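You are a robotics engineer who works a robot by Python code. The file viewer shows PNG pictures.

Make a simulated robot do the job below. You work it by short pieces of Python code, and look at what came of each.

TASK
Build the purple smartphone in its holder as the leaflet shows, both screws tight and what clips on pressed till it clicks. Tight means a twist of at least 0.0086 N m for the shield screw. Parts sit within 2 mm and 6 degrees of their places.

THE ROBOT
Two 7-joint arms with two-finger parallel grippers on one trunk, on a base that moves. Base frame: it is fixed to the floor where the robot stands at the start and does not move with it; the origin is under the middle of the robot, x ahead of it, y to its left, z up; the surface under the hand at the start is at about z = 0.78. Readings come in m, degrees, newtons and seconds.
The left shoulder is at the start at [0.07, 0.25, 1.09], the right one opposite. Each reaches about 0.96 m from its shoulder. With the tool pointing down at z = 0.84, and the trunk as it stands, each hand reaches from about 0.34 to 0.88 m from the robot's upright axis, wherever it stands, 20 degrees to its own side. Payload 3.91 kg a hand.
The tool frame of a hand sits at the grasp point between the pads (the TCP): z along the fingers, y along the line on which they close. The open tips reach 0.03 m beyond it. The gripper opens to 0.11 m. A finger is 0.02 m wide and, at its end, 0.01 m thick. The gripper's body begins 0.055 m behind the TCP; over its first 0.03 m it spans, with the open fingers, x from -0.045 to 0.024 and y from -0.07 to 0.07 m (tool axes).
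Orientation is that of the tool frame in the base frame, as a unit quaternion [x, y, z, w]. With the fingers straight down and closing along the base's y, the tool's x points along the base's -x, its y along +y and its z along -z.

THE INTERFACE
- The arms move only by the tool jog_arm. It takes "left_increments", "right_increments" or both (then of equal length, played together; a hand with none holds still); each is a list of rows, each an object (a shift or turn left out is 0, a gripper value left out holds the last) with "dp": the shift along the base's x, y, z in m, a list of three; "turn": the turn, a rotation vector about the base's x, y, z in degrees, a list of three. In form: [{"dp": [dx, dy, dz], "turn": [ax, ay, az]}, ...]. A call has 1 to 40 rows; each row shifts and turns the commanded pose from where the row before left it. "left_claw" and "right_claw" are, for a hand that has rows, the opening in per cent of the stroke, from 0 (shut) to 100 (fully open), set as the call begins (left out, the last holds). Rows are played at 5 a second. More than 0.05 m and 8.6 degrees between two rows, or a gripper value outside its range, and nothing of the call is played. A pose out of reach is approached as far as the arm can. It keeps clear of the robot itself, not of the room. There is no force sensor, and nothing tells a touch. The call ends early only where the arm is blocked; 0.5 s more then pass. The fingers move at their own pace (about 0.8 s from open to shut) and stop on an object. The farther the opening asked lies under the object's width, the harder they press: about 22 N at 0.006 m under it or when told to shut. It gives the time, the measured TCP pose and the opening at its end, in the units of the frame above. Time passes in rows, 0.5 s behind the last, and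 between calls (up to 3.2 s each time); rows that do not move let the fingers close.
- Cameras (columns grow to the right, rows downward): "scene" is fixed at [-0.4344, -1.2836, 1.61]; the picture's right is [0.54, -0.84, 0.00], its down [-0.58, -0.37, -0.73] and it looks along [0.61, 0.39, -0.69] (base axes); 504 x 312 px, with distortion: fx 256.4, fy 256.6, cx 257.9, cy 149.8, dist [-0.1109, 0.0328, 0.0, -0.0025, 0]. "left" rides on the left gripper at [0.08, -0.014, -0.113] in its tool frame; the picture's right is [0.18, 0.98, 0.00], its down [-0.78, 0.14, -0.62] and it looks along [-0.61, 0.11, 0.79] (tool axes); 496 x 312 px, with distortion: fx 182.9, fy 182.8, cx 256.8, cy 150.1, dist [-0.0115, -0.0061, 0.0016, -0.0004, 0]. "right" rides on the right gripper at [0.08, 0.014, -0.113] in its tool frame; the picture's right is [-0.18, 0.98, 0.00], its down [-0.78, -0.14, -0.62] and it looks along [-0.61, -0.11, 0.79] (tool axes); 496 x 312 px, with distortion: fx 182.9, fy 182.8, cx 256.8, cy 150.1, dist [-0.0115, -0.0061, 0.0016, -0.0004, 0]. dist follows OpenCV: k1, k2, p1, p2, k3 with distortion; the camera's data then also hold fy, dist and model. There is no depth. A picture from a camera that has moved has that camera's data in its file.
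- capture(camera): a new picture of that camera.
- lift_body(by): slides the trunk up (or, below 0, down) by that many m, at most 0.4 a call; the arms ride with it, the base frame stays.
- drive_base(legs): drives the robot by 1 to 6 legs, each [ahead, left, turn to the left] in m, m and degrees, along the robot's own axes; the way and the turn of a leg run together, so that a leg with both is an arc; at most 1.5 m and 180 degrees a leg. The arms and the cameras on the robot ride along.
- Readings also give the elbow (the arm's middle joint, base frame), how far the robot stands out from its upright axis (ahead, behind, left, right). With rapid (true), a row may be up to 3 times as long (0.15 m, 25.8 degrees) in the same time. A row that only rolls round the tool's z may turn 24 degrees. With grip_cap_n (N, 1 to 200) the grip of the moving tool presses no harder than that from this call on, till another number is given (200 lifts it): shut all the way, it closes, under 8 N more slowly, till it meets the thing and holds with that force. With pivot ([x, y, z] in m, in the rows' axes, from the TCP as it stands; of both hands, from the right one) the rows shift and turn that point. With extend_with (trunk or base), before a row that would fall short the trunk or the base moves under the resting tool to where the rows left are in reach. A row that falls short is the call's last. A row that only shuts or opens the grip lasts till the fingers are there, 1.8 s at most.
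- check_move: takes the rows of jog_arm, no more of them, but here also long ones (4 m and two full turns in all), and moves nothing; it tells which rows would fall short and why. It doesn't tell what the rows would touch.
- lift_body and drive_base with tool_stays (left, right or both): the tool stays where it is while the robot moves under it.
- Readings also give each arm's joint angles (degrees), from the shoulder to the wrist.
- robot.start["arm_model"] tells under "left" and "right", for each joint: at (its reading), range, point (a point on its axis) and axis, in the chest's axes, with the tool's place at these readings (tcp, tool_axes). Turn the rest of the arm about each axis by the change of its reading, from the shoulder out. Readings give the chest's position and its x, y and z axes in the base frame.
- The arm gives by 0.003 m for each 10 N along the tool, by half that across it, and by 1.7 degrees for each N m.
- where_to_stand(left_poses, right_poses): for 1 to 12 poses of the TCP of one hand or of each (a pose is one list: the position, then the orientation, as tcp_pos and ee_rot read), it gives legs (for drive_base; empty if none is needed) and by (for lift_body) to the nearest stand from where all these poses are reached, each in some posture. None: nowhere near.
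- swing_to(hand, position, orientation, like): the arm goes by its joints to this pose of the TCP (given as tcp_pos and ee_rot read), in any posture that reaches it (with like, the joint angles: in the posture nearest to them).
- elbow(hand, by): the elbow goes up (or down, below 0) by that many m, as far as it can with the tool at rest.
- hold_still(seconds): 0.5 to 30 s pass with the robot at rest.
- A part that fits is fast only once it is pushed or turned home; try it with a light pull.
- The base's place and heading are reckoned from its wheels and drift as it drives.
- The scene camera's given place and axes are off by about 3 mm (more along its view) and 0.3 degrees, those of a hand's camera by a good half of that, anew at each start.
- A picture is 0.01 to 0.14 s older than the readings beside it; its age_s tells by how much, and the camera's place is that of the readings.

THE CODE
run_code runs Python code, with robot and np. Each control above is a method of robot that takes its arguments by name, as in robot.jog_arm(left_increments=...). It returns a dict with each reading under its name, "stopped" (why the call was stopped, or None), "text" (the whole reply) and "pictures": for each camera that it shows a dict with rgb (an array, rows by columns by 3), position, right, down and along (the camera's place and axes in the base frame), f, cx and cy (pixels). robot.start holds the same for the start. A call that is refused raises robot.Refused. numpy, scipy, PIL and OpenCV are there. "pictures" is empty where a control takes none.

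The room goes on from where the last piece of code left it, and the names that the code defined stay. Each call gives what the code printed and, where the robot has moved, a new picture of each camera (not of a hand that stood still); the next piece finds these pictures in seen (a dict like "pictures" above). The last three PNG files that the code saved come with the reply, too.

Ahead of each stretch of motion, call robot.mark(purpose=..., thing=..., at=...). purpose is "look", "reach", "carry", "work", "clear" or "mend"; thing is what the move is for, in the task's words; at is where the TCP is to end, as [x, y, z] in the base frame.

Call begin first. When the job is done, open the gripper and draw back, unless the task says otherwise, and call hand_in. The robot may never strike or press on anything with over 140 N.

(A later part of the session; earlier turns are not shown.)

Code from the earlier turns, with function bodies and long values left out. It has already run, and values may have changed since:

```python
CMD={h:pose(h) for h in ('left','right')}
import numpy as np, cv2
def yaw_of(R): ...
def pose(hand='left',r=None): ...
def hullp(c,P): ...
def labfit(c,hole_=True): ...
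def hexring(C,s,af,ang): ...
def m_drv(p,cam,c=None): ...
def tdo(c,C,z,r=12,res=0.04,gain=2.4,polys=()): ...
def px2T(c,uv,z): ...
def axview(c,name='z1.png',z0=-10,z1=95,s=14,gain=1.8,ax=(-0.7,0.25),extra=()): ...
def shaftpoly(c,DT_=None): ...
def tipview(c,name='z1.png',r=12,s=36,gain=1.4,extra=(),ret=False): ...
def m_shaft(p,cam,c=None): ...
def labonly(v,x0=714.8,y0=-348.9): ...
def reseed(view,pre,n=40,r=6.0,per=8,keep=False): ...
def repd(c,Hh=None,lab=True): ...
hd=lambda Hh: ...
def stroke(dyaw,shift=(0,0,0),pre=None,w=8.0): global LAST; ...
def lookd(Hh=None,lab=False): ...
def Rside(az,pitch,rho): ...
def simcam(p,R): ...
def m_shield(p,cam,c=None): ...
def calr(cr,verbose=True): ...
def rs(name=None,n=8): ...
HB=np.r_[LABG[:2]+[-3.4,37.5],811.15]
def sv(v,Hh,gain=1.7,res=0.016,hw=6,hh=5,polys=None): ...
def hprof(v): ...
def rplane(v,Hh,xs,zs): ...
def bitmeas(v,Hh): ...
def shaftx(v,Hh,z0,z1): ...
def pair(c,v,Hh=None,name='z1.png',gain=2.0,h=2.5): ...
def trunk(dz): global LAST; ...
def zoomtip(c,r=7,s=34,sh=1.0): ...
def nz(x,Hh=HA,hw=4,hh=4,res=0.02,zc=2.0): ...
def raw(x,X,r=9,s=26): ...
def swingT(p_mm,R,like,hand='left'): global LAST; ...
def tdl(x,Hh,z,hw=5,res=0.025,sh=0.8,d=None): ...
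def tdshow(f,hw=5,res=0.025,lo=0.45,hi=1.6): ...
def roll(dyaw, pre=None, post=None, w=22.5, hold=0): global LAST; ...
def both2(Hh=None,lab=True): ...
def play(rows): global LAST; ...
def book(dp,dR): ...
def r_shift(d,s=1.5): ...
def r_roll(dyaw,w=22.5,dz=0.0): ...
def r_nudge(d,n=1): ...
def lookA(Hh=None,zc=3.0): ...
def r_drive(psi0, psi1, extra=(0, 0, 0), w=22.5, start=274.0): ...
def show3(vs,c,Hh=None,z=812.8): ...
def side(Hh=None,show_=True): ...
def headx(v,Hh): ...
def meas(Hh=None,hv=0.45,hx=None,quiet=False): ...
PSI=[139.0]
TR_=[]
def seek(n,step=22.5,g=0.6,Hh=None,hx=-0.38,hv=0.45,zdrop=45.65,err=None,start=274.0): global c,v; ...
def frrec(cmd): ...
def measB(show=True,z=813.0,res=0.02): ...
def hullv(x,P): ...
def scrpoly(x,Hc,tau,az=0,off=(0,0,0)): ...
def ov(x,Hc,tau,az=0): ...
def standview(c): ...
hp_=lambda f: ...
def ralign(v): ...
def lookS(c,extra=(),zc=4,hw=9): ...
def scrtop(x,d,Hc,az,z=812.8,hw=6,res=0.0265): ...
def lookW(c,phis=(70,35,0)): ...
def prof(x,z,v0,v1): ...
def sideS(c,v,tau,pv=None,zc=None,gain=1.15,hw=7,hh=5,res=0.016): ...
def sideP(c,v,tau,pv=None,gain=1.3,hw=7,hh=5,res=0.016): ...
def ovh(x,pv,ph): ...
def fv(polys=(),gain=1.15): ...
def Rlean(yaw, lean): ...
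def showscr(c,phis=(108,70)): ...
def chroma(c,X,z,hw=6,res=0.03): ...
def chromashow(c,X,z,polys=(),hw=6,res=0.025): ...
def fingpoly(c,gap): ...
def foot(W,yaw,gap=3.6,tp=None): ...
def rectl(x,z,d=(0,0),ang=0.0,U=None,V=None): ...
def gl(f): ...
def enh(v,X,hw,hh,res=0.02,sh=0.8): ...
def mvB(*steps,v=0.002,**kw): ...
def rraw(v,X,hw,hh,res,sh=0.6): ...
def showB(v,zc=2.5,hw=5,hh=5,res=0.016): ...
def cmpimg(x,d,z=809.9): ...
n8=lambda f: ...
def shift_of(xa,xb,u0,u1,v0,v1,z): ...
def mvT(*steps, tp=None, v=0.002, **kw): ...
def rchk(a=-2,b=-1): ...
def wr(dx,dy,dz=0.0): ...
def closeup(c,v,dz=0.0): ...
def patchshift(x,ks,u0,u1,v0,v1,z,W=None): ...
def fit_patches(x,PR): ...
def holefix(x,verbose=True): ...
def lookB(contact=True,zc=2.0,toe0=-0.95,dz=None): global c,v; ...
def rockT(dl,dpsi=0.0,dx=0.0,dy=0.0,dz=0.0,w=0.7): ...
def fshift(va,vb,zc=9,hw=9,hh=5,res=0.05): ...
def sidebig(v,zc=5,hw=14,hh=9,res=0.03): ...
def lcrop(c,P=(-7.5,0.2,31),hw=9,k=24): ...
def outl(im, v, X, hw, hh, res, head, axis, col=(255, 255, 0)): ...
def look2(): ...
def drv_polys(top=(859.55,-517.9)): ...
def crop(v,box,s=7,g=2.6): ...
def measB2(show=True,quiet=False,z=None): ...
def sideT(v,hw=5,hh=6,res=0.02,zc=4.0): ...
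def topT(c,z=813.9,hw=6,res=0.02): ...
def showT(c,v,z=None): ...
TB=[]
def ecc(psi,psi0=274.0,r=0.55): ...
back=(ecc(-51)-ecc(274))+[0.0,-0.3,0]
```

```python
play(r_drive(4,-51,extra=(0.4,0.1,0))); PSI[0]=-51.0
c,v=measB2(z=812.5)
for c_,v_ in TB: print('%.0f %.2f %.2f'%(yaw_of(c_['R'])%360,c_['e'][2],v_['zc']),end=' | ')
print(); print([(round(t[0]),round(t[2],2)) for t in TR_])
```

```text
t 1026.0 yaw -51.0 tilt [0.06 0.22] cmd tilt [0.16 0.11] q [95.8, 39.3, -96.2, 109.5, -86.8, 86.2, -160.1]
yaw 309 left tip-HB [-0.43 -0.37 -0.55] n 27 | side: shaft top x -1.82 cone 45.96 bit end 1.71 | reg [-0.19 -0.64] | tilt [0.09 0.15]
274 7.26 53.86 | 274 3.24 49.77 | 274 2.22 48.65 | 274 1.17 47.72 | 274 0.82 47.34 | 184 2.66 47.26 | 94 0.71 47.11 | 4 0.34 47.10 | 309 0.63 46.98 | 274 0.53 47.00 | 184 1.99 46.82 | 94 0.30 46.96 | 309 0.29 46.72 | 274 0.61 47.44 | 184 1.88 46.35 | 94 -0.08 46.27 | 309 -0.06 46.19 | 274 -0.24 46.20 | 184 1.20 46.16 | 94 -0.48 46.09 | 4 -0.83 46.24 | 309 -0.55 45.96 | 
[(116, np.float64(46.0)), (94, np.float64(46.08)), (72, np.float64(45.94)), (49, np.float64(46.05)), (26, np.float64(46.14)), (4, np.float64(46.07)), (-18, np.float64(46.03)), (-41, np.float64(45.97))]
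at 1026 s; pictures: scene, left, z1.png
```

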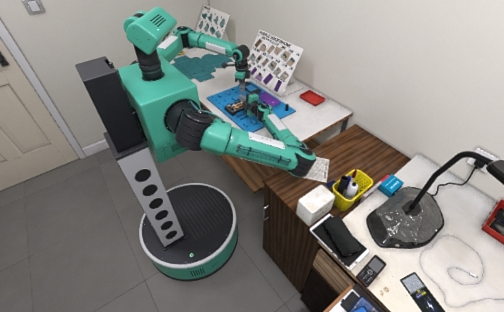

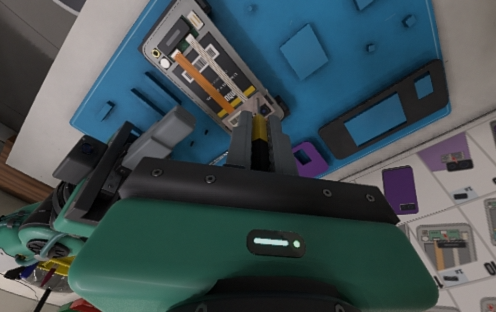

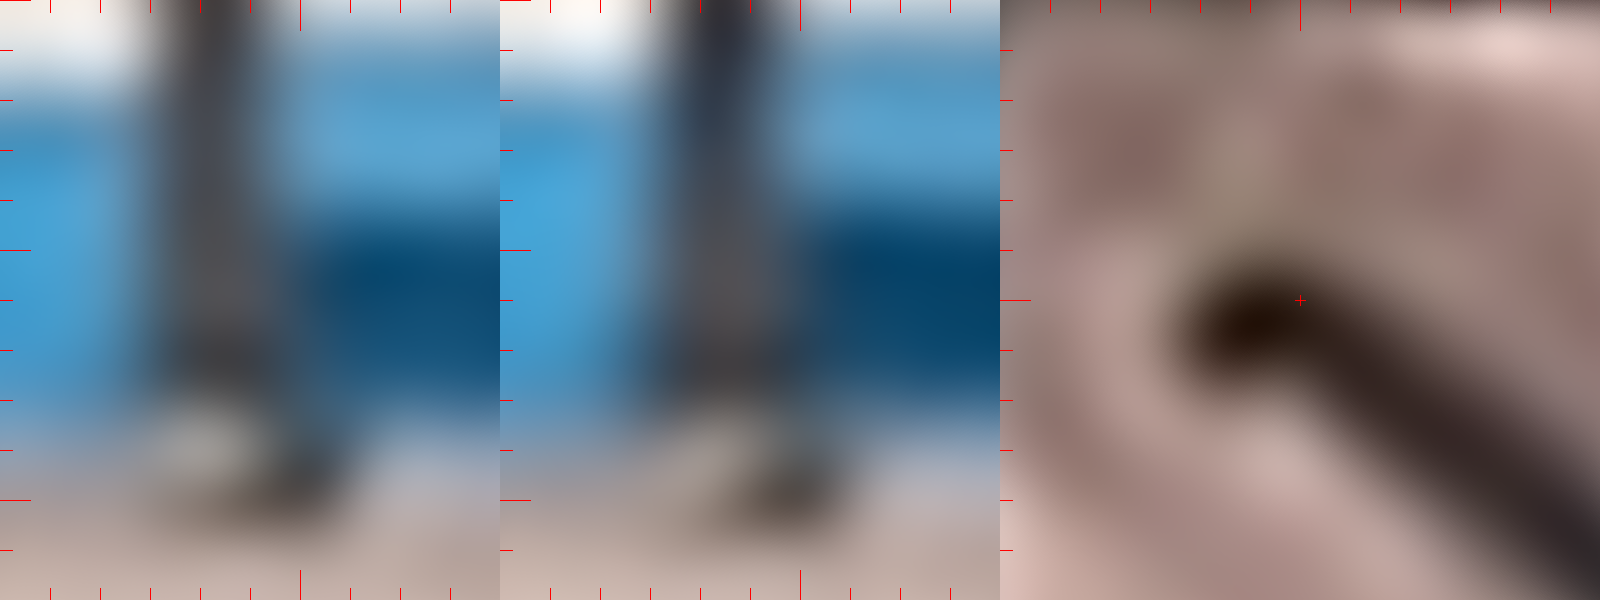

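```python
back=(ecc(-51)-ecc(274))+[-0.1,-0.1,0]
play(r_shift([0,0,5.8],s=2.9)+r_roll(325,w=23.3)+r_shift(back+[0,0,-1.2],s=1.2)+r_shift([0,0,-1.5],s=0.8)); PSI[0]=274.0
c,v=measB2(z=812.5)
```

```text
t 1030.2 yaw -86.3 tilt [-0.16 -0.03] cmd tilt [0.16 0.11] q [104.7, 38.1, -106.6, 109.5, -81.5, 79.3, 163.6]
yaw 274 left tip-HB [-0.12  0.1  -0.63] n 29 | side: shaft top x -0.86 cone 45.87 bit end 1.62 | reg [-0.61 -0.12] | tilt [-0.03 -0.09]
at 1030 s; pictures: scene, left, z1.png
```

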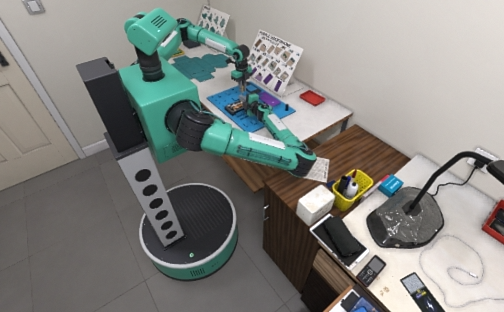

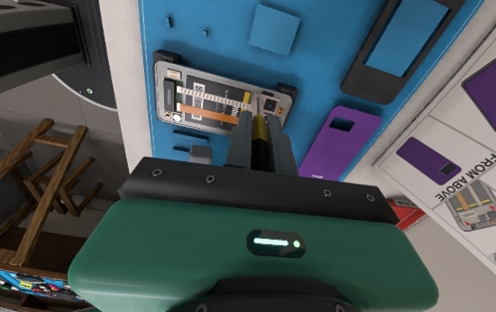

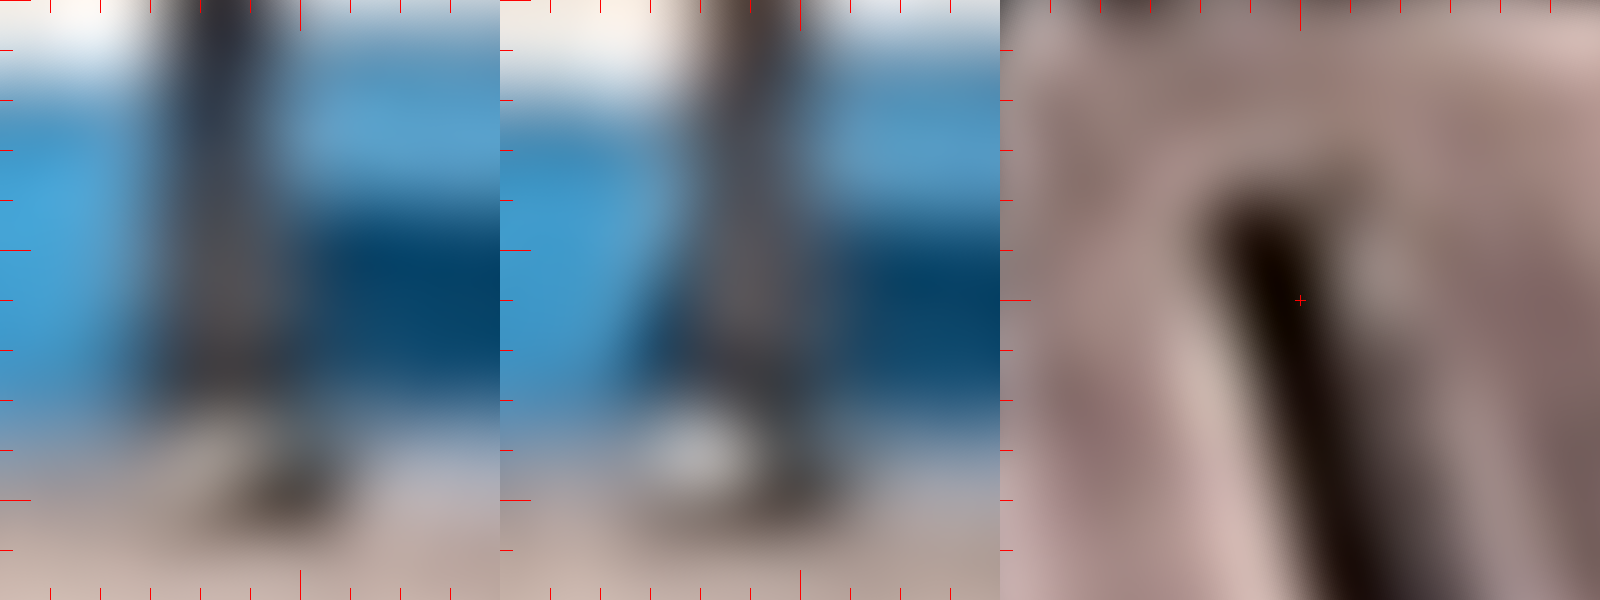

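```python
play(r_shift([0,0,-3.2],s=1.1)+r_drive(274,184,extra=(-1.0,-0.3,0))); PSI[0]=184.0
c,v=measB2(z=812.5)
```

```text
t 1032.5 yaw -175.8 tilt [ 0.49 -0.13] cmd tilt [0.16 0.11] q [100.6, 38.9, -102.3, 109.7, -84.6, 81.7, 74.8]
yaw 184 left tip-HB [ 1.17 -0.01  1.35] n 27 | side: shaft top x 0.40 cone 45.75 bit end 1.50 | reg [-0.35 -0.2 ] | tilt [ 0.41 -0.18]
at 1032 s; pictures: scene, left, z1.png
```

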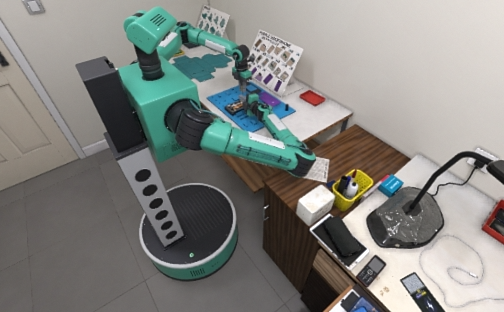

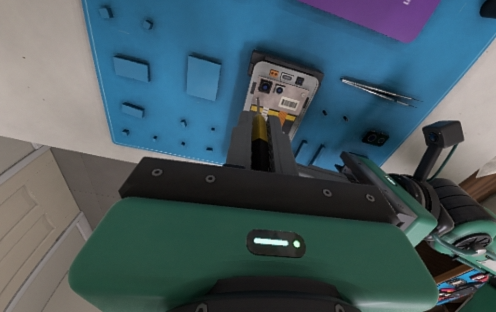

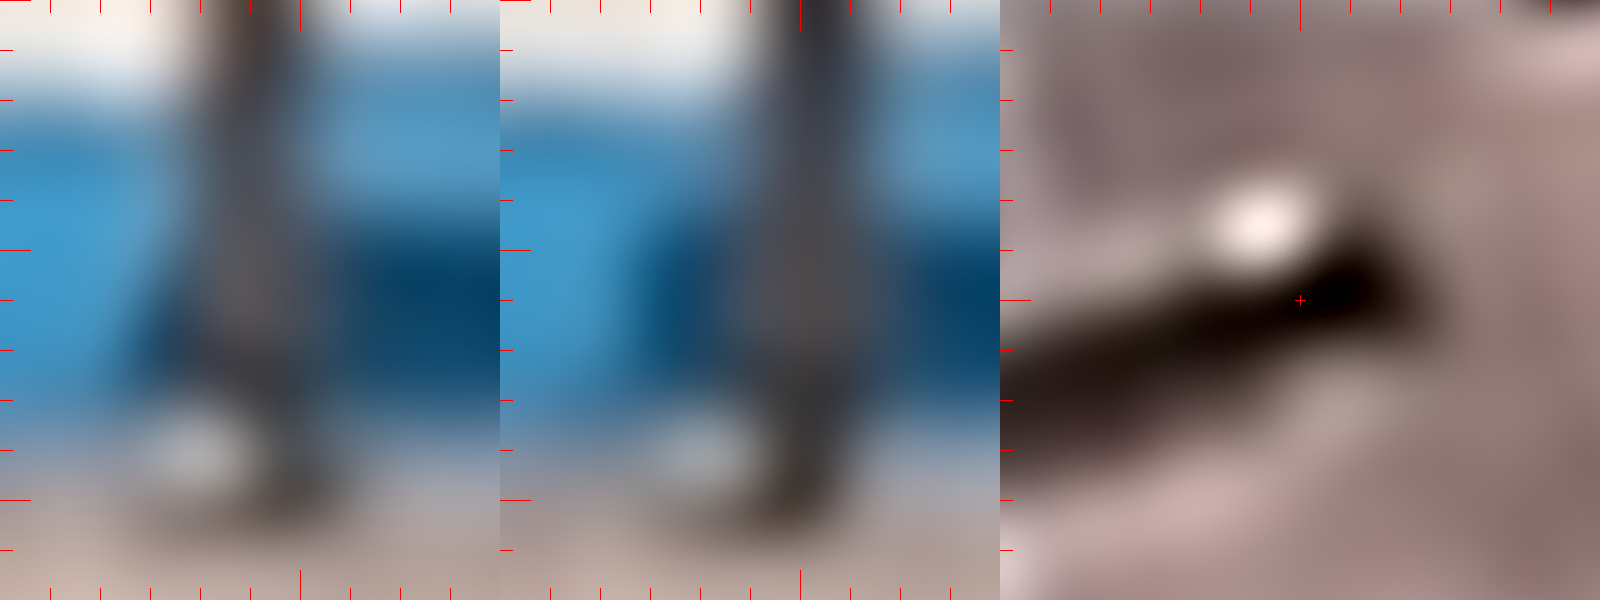

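```python
play(r_shift([-0.5,0,0])+r_drive(184,139,extra=(-0.5,0.1,0),w=11.3)); PSI[0]=139.0
c,v=measB2(z=812.5)
```

```text
t 1034.1 yaw 138.9 tilt [0.49 0.14] cmd tilt [0.16 0.11] q [100.6, 38.8, -101.9, 109.9, -84.7, 82.2, 30.0]
yaw 139 left tip-HB [ 0.47 -0.91  0.48] n 31 | side: shaft top x -0.54 cone 45.72 bit end 1.47 | reg [-0.14 -0.22] | tilt [0.55 0.07]
at 1034 s; pictures: scene, left, z1.png
```

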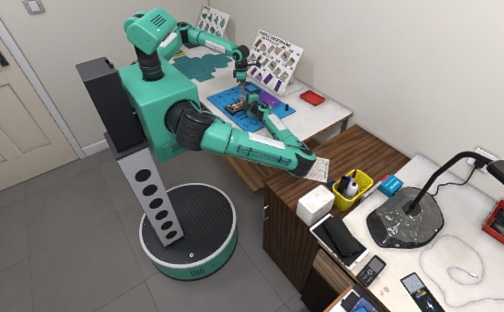

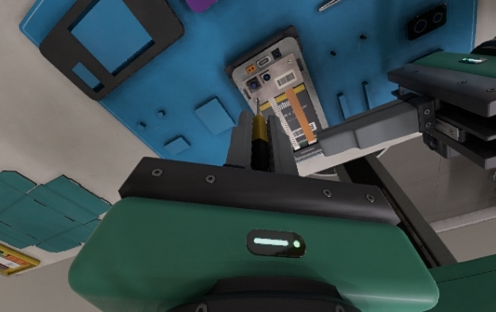

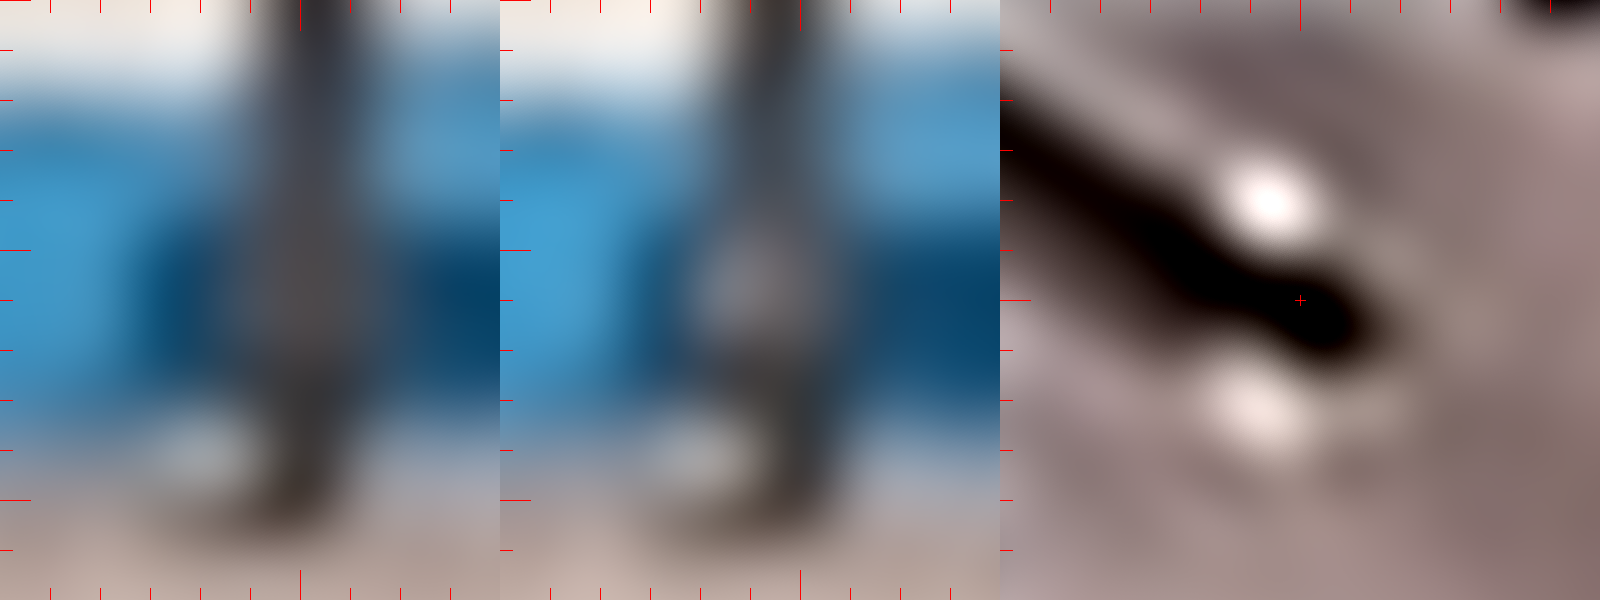

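```python
play(r_drive(139,94,extra=(-0.1,0.5,0),w=11.3)); PSI[0]=94.0
c,v=measB2(z=812.5)
print('cmd',(CMD['left'][0]*1e3).round(2),'rep',(pose('left')[0]*1e3).round(2),'loc',(c['p']*1e3).round(2))
```

```text
t 1035.5 yaw 94.2 tilt [0.48 0.1 ] cmd tilt [0.16 0.11] q [99.7, 38.9, -100.8, 110.0, -85.2, 83.0, -14.6]
yaw 94 left tip-HB [-0.41 -0.72 -0.96] n 32 | side: shaft top x -1.68 cone 45.63 bit end 1.38 | reg [-0.46 -0.18] | tilt [0.54 0.12]
cmd [ 710.49 -312.15  897.03] rep [ 710.45 -312.48  898.2 ] loc [ 710.49 -312.15  897.03]
at 1035 s; pictures: scene, left, z1.png
```

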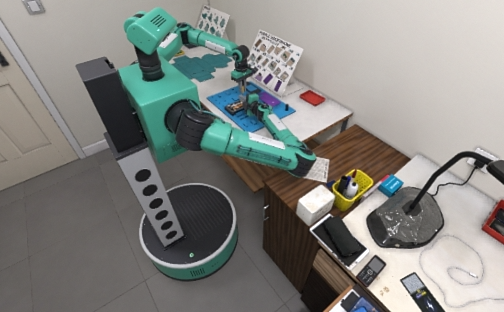

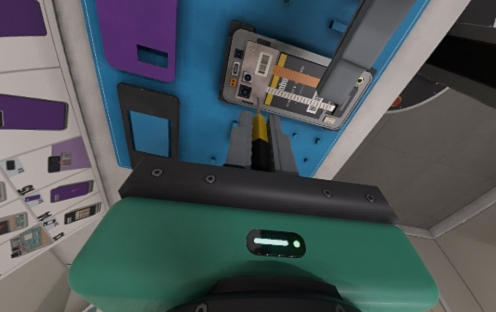

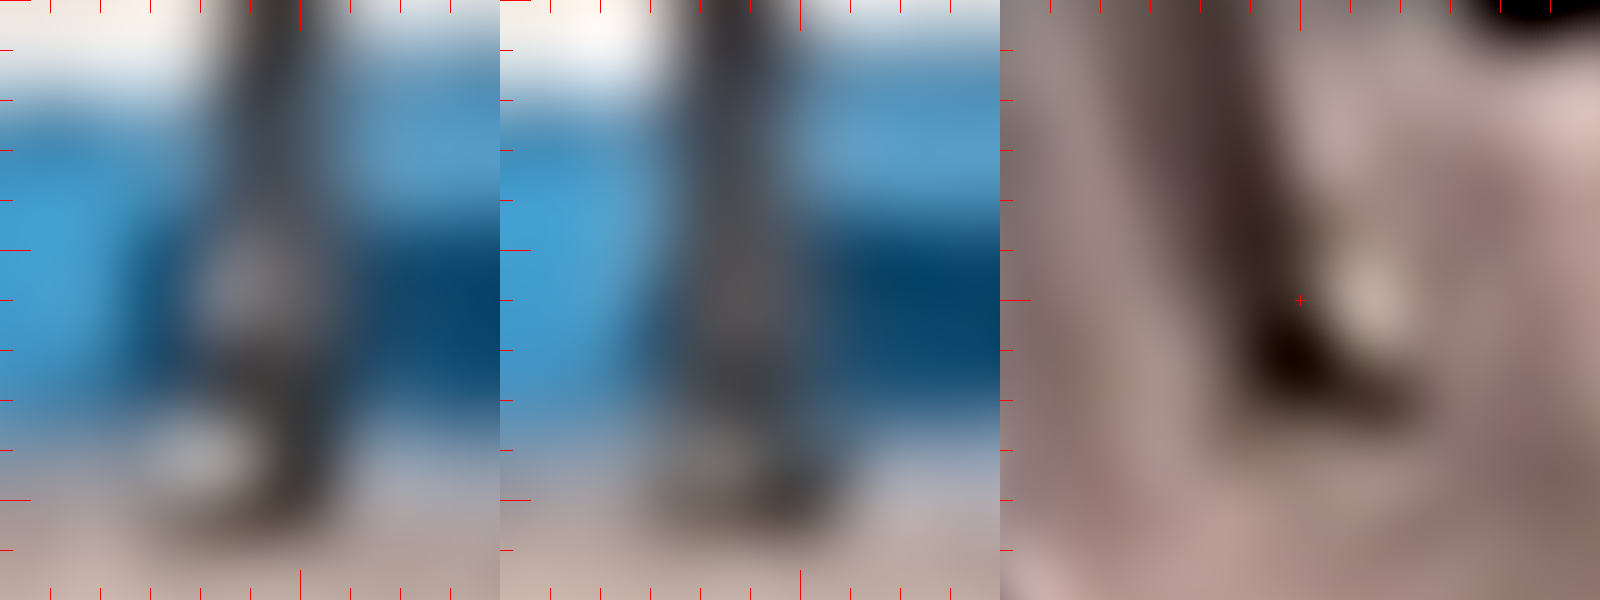

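```python
play(r_drive(94,4,extra=(1.0,0.3,0))); PSI[0]=4.0
c,v=measB2(z=812.4)
```

```text
t 1037.1 yaw 3.7 tilt [ 0.58 -0.  ] cmd tilt [0.16 0.11] q [97.0, 39.4, -97.9, 110.0, -86.7, 84.8, -105.0]
yaw 4 left tip-HB [-0.02 -0.56 -1.12] n 18 | side: shaft top x -2.26 cone 45.82 bit end 1.57 | reg [-0.37 -0.36] | tilt [0.54 0.04]
at 1037 s; pictures: scene, left, z1.png
```

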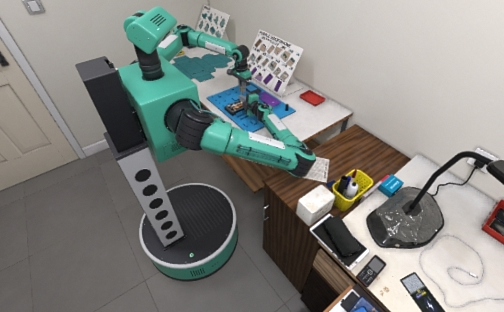

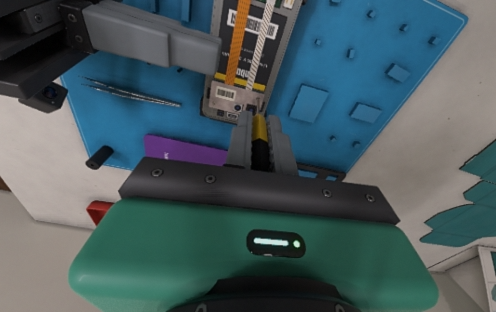

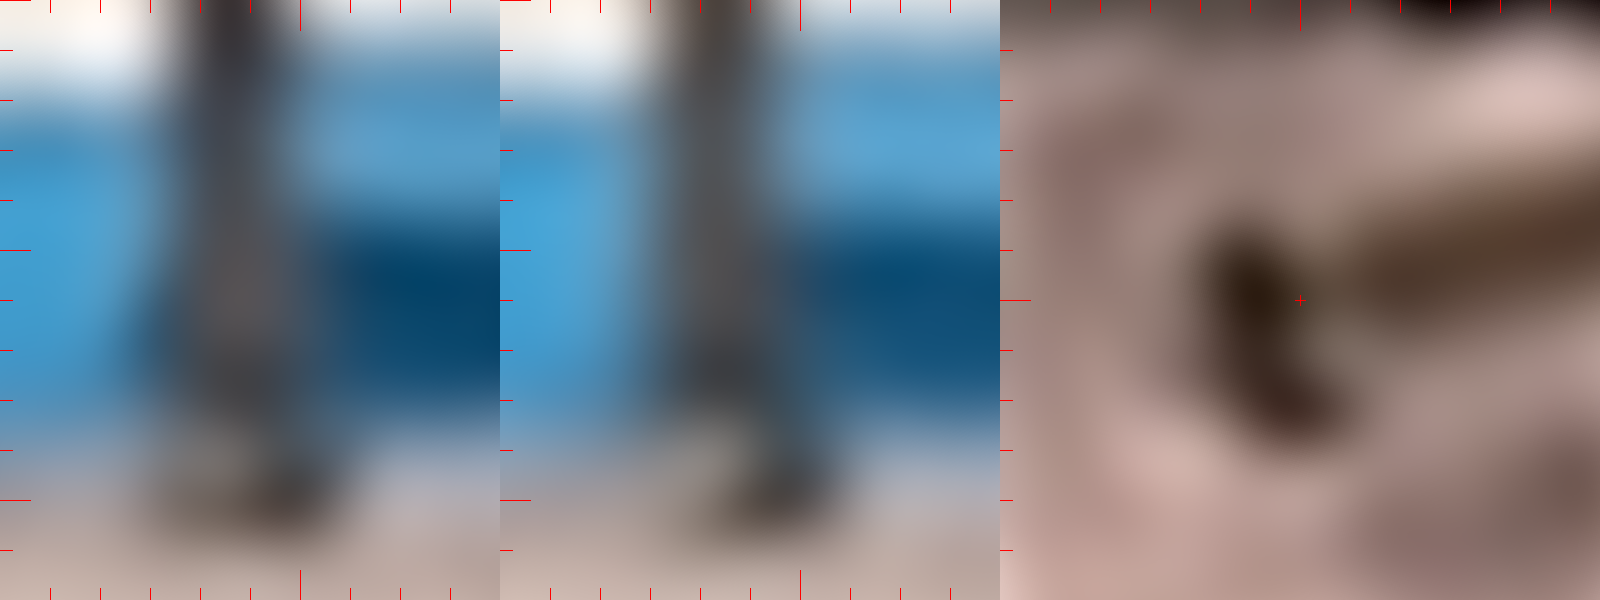

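```python
play(r_drive(4,-51,extra=(0.5,0.1,0))); PSI[0]=-51.0
c,v=measB2(z=812.4)
for y_ in (274,184,94,4,309): print(y_,[(round(c_['e'][2],2),round(v_['zc'],2)) for c_,v_ in TB[4:] if abs(yaw_of(c_['R'])%360-y_)<3])
```

```text
t 1038.7 yaw -51.3 tilt [ 0.27 -0.32] cmd tilt [0.16 0.11] q [97.4, 39.6, -97.6, 109.9, -85.9, 84.9, -160.4]
yaw 309 left tip-HB [-0.68 -0.61 -0.71] n 27 | side: shaft top x -2.24 cone 45.62 bit end 1.37 | reg [-0.52 -0.55] | tilt [ 0.32 -0.3 ]
274 [(np.float64(0.82), np.float64(47.34)), (np.float64(0.53), np.float64(47.0)), (np.float64(0.61), np.float64(47.44)), (np.float64(-0.24), np.float64(46.2)), (np.float64(-0.63), np.float64(45.87))]
184 [(np.float64(2.66), np.float64(47.26)), (np.float64(1.99), np.float64(46.82)), (np.float64(1.88), np.float64(46.35)), (np.float64(1.2), np.float64(46.16)), (np.float64(1.35), np.float64(45.75))]
94 [(np.float64(0.71), np.float64(47.11)), (np.float64(0.3), np.float64(46.96)), (np.float64(-0.08), np.float64(46.27)), (np.float64(-0.48), np.float64(46.09)), (np.float64(-0.96), np.float64(45.63))]
4 [(np.float64(0.34), np.float64(47.1)), (np.float64(-0.83), np.float64(46.24)), (np.float64(-1.12), np.float64(45.82))]
309 [(np.float64(0.63), np.float64(46.98)), (np.float64(0.29), np.float64(46.72)), (np.float64(-0.06), np.float64(46.19)), (np.float64(-0.55), np.float64(45.96)), (np.float64(-0.71), np.float64(45.62))]
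at 1039 s; pictures: scene, left, z1.png
```

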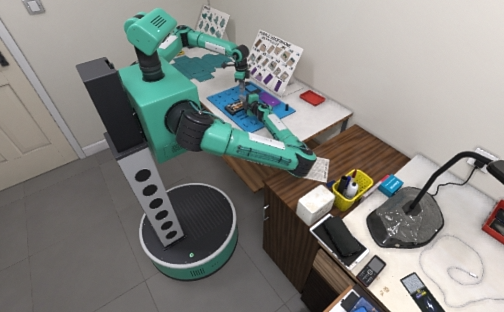

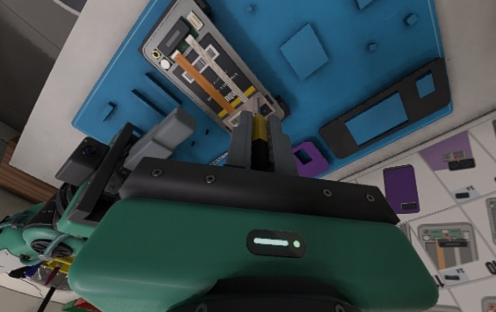

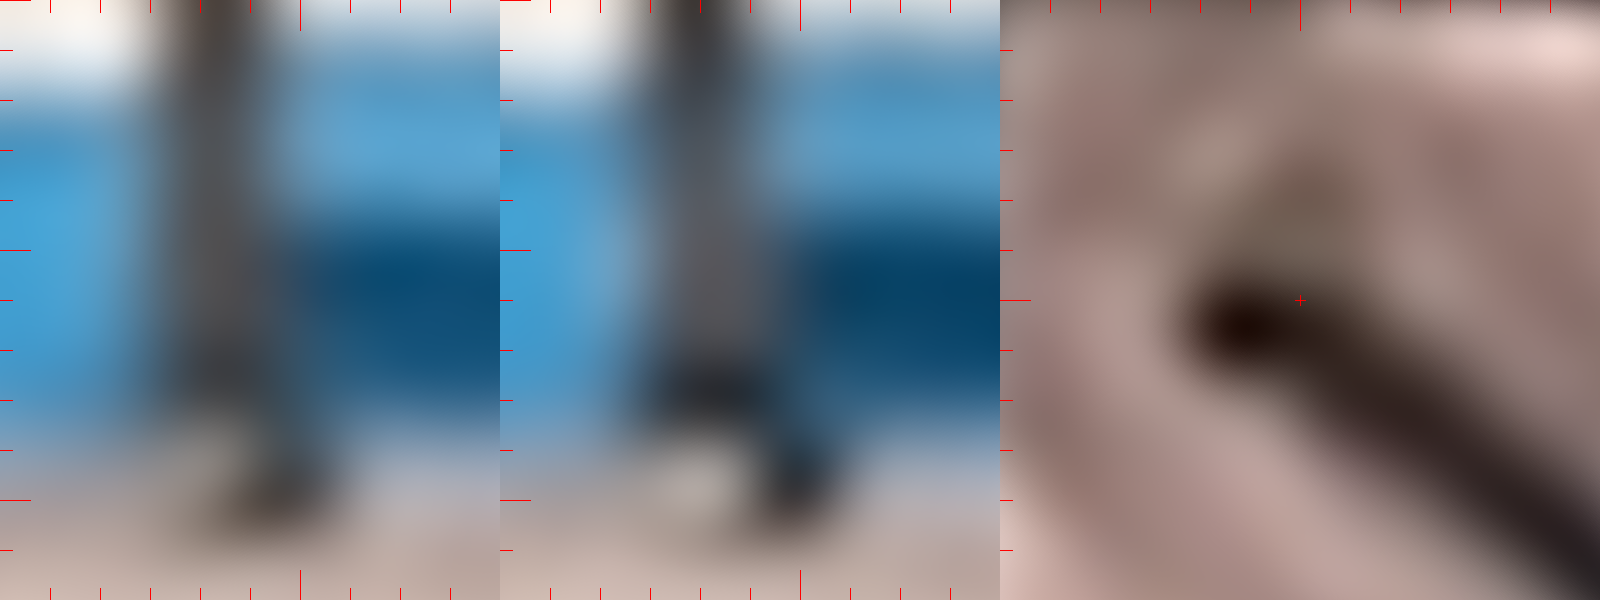

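```python
back=(ecc(-51)-ecc(274))+[0.3,-0.6,0]
play(r_shift([0,0,5.8],s=2.9)+r_roll(325,w=23.3)+r_shift(back+[0,0,-1.2],s=1.2)+r_shift([0,0,-1.5],s=0.8)); PSI[0]=274.0
c,v=measB2(z=812.4)
```

```text
t 1042.8 yaw -86.3 tilt [-0.1   0.06] cmd tilt [0.16 0.11] q [105.3, 38.0, -107.7, 109.6, -81.4, 78.4, 163.6]
yaw 274 left tip-HB [-0.36  0.42 -0.98] n 30 | side: shaft top x -1.12 cone 45.71 bit end 1.46 | reg [-0.54 -0.3 ] | tilt [ 0.07 -0.  ]
at 1043 s; pictures: scene, left, z1.png
```

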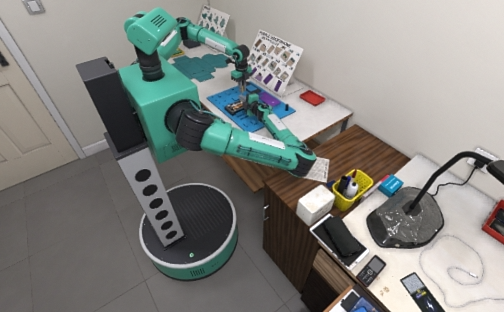

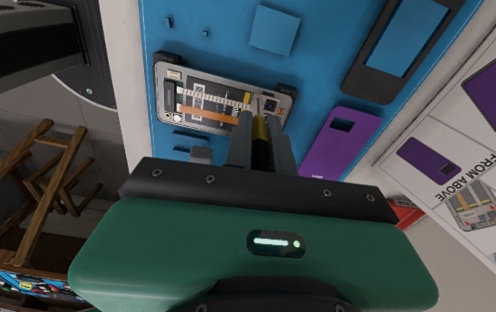

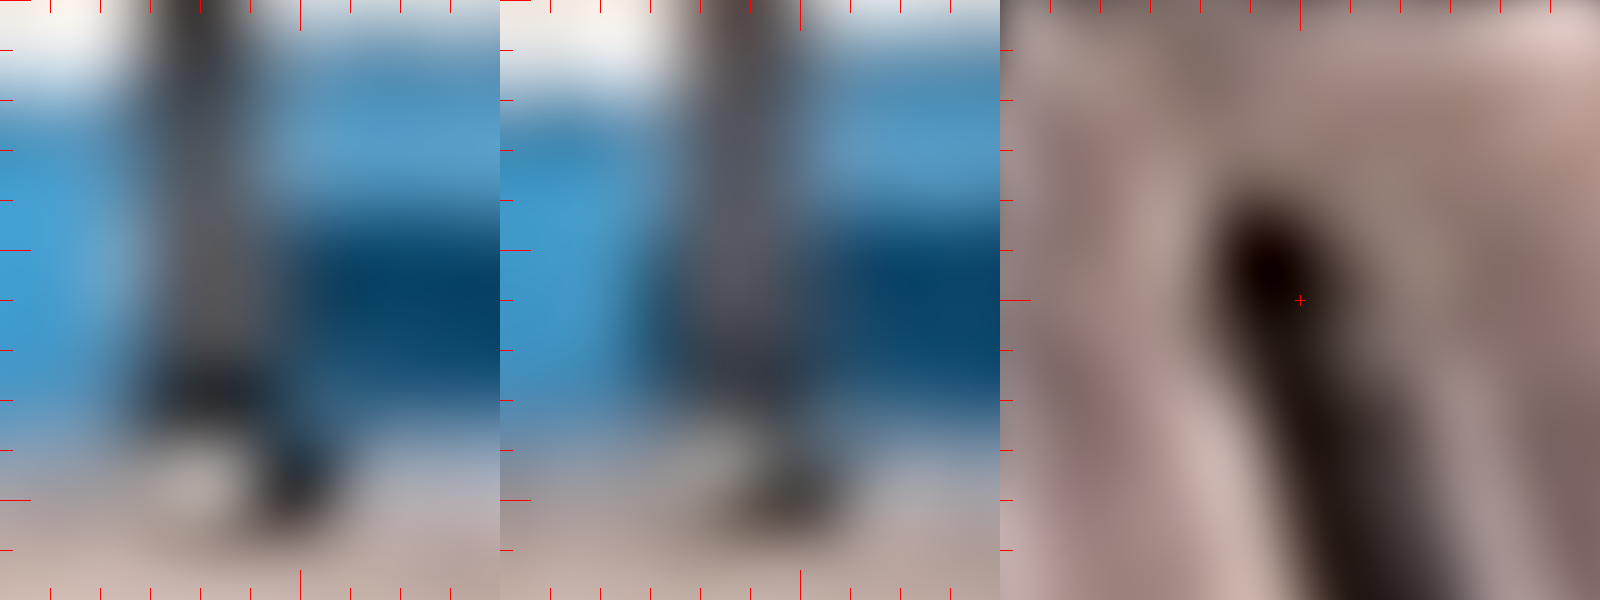

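```python
play(r_shift([-0.2,-0.1,-3.2],s=1.1)+r_drive(274,184,extra=(-1.2,-0.4,0))); PSI[0]=184.0
c,v=measB2(z=812.4)
```

```text
t 1045.2 yaw -176.2 tilt [0.11 0.02] cmd tilt [0.16 0.11] q [102.1, 38.6, -103.8, 109.7, -83.3, 81.0, 74.3]
yaw 184 left tip-HB [-1.39 -0.36  0.1 ] n 28 | side: shaft top x -1.26 cone 45.81 bit end 1.56 | reg [-0.31 -0.18] | tilt [ 0.07 -0.  ]
at 1045 s; pictures: scene, left, z1.png
```

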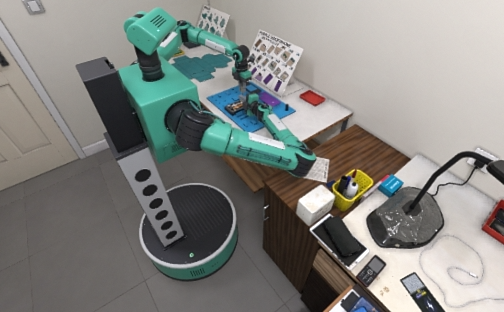

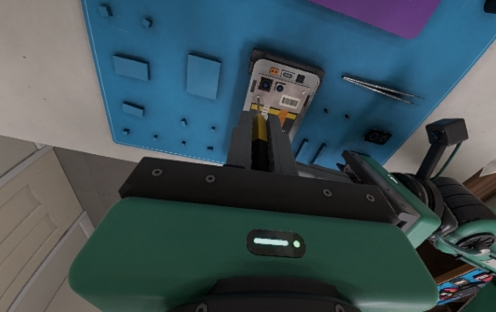

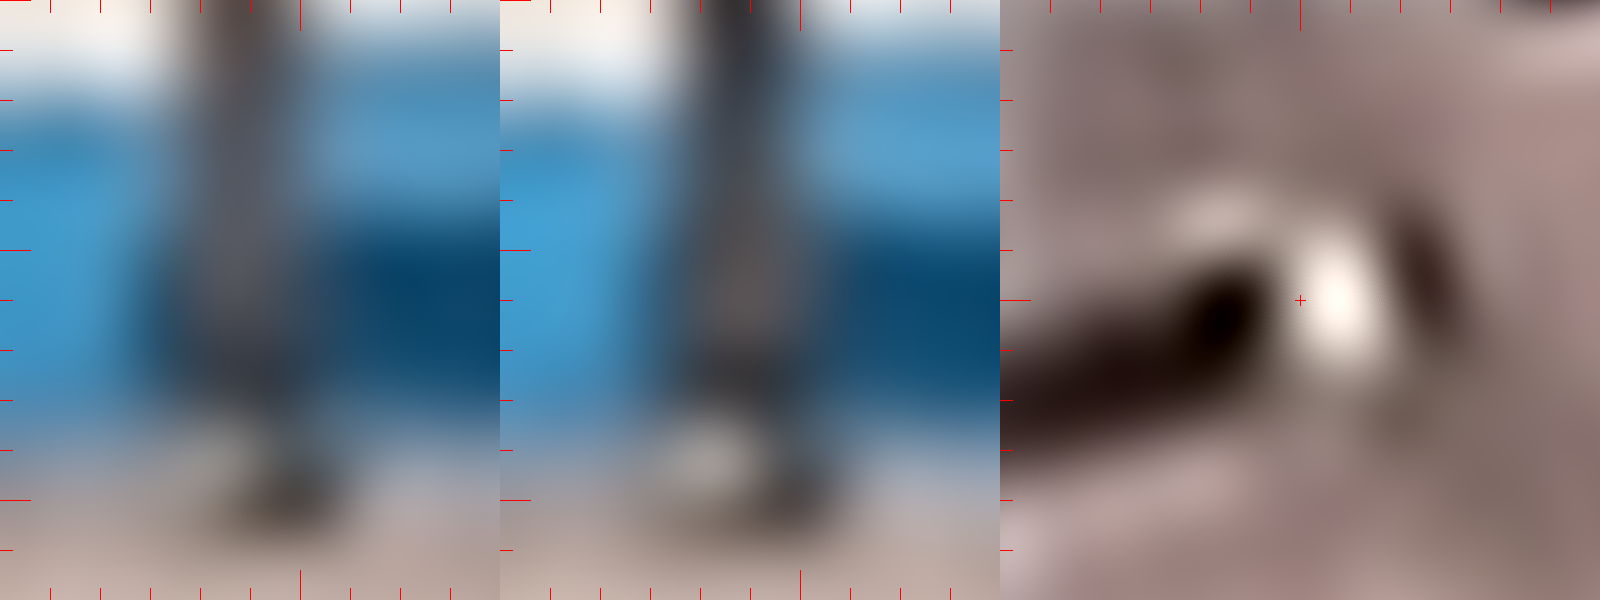

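```python
play(r_drive(184,139,extra=(0.3,0.3,0),w=11.3)); PSI[0]=139.0
c,v=measB2(z=812.4)
```

```text
t 1046.5 yaw 138.7 tilt [0.02 0.11] cmd tilt [0.16 0.11] q [100.4, 38.7, -102.2, 109.8, -84.5, 82.0, 29.5]
yaw 139 left tip-HB [-1.35 -0.7  -1.01] n 32 | side: shaft top x -1.42 cone 45.82 bit end 1.57 | reg [-0.43 -0.31] | tilt [0.16 0.09]
at 1046 s; pictures: scene, left, z1.png
```

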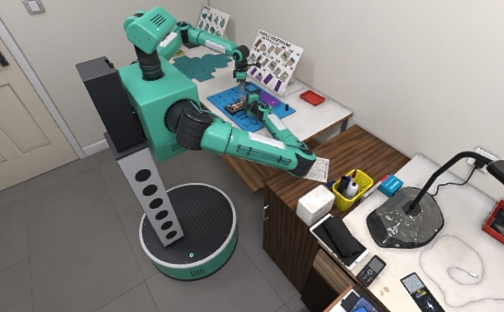

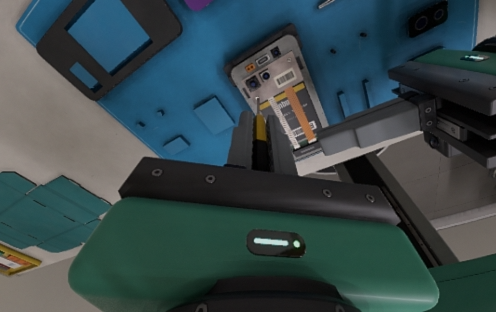

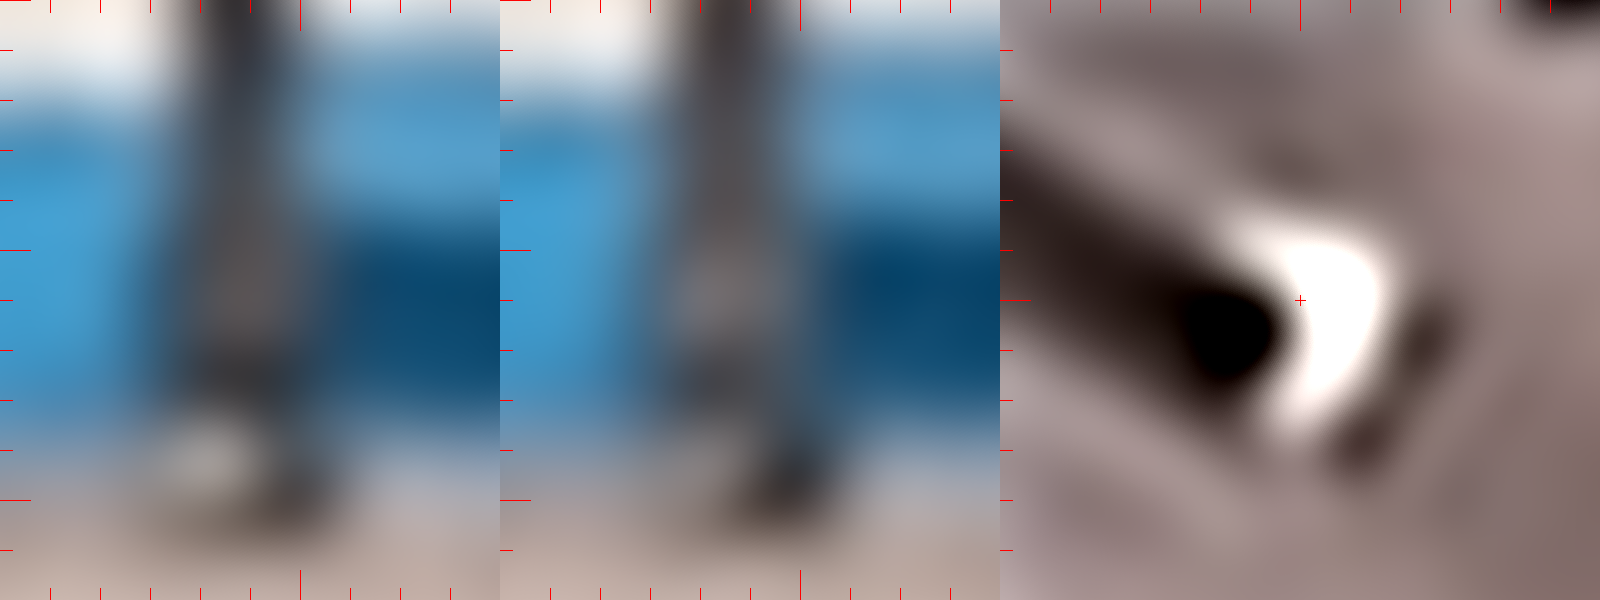

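```python
print([(round(yaw_of(c_['R'])%360),round(c_['off'][2],1)) for c_,v_ in TB[4:]])
print([(round(t[0]),round(t[3]['off'][2],1)) for t in TR_])
play(r_shift([0.5,0.9,-2.5],s=0.9))
c,v=measB2(z=812.4); print(c['off'].round(2))
```

```text
[(274, np.float64(1.9)), (184, np.float64(3.9)), (94, np.float64(2.0)), (4, np.float64(1.7)), (309, np.float64(2.1)), (274, np.float64(-1.4)), (184, np.float64(3.1)), (94, np.float64(1.5)), (309, np.float64(1.6)), (274, np.float64(-1.1)), (184, np.float64(3.7)), (94, np.float64(1.9)), (309, np.float64(2.1)), (274, np.float64(-1.2)), (184, np.float64(3.5)), (94, np.float64(2.0)), (4, np.float64(1.7)), (309, np.float64(2.1)), (274, np.float64(-1.1)), (184, np.float64(4.2)), (139, np.float64(3.3)), (94, np.float64(2.0)), (4, np.float64(1.9)), (309, np.float64(2.4)), (274, np.float64(-1.0)), (184, np.float64(3.4)), (139, np.float64(2.3))]
[(116, np.float64(5.0)), (94, np.float64(4.6)), (72, np.float64(4.5)), (49, np.float64(4.6)), (26, np.float64(4.4)), (4, np.float64(4.0)), (-18, np.float64(5.5)), (-41, np.float64(4.4))]
t 1047.4 yaw 138.5 tilt [ 0.22 -0.05] cmd tilt [0.16 0.11] q [100.3, 38.8, -102.2, 109.7, -84.6, 81.9, 29.3]
yaw 139 left tip-HB [-1.39 -0.68 -1.17] n 31 | side: shaft top x -1.56 cone 45.85 bit end 1.60 | reg [-0.14 -0.45] | tilt [ 0.23 -0.03]
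[-0.8  -1.26  4.68]
at 1047 s; pictures: scene, z1.png
```

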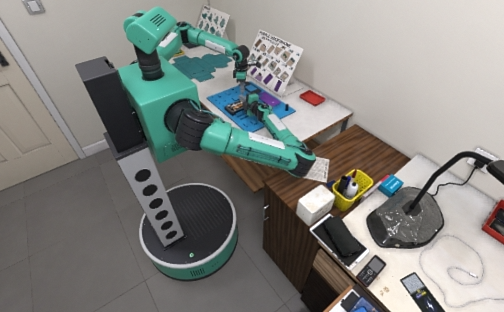

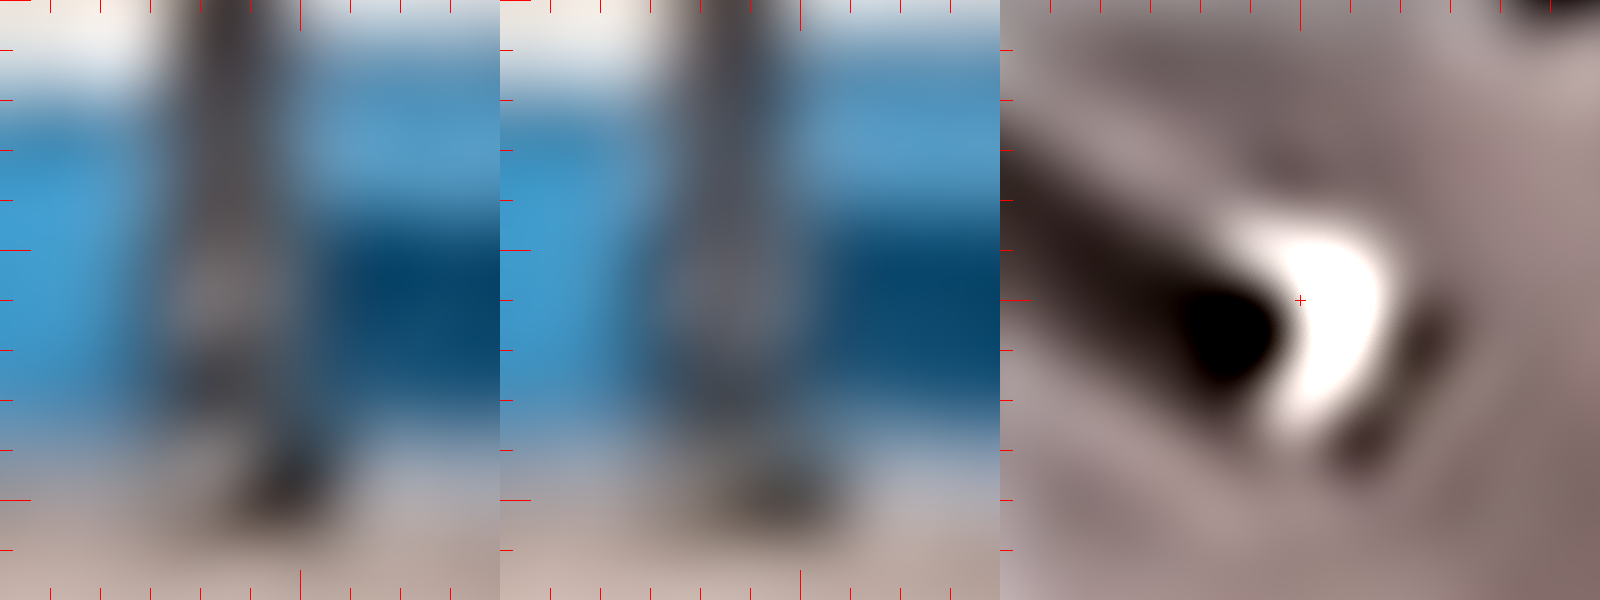

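```python
def bitx(v):
    xs=np.arange(-6,4,0.02); f_=rplane(v,HB,xs,np.arange(8.6,9.8,0.1)); g_=f_.mean(2).mean(0); bl,br=g_[:30].mean(),g_[-30:].mean(); dk=g_.min(); i0=g_.argmin(); l=r=i0
    while l>0 and g_[l]<(bl+dk)/2: l-=1
    while r<len(g_)-1 and g_[r]<(br+dk)/2: r+=1
    return (xs[l]+xs[r])/2
print([(round(bitx(v_),2),round(v_['xs'],2)) for c_,v_ in TB[-12:]])
play(r_shift([0.3,0.9,-2.8],s=1.0))
c,v=measB2(show=False); print(c['off'].round(2),bitx(v))
a_=PSI[0]; play(r_roll(-22.5,w=7.6)); PSI[0]=a_-22.5
c,v=measB2(z=812.4); print(c['off'].round(2),bitx(v))
```

```text
[(np.float64(-1.76), np.float64(-2.3)), (np.float64(-1.6), np.float64(-1.82)), (np.float64(-0.88), np.float64(-0.86)), (np.float64(0.31), np.float64(0.4)), (np.float64(-0.47), np.float64(-0.54)), (np.float64(-1.34), np.float64(-1.68)), (np.float64(-1.66), np.float64(-2.26)), (np.float64(-2.08), np.float64(-2.24)), (np.float64(-1.14), np.float64(-1.12)), (np.float64(-1.22), np.float64(-1.26)), (np.float64(-1.39), np.float64(-1.42)), (np.float64(-1.41), np.float64(-1.56))]
t 1048.2 yaw 138.5 tilt [-0.02 -0.11] cmd tilt [0.16 0.11] q [100.2, 38.9, -102.1, 109.5, -84.4, 81.9, 28.9]
yaw 138 left tip-HB [-1.32 -0.61 -1.3 ] n 31 | side: shaft top x -1.36 cone 45.83 bit end 1.58 | reg [ 0.23 -0.65] | tilt [-0.03 -0.16]
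[-0.65 -1.89  7.35] -1.450000000000097
t 1049.2 yaw 116.1 tilt [ 0.27 -0.24] cmd tilt [0.16 0.11] q [100.6, 39.0, -102.2, 109.5, -84.3, 81.8, 6.4]
yaw 116 left tip-HB [-0.03 -0.33 -2.44] n 34 | side: shaft top x -0.70 cone 45.56 bit end 1.31 | reg [ 0.09 -0.8 ] | tilt [ 0.28 -0.34]
[ 0.17 -1.32  6.21] -0.8100000000001106
at 1049 s; pictures: scene, left, z1.png
```

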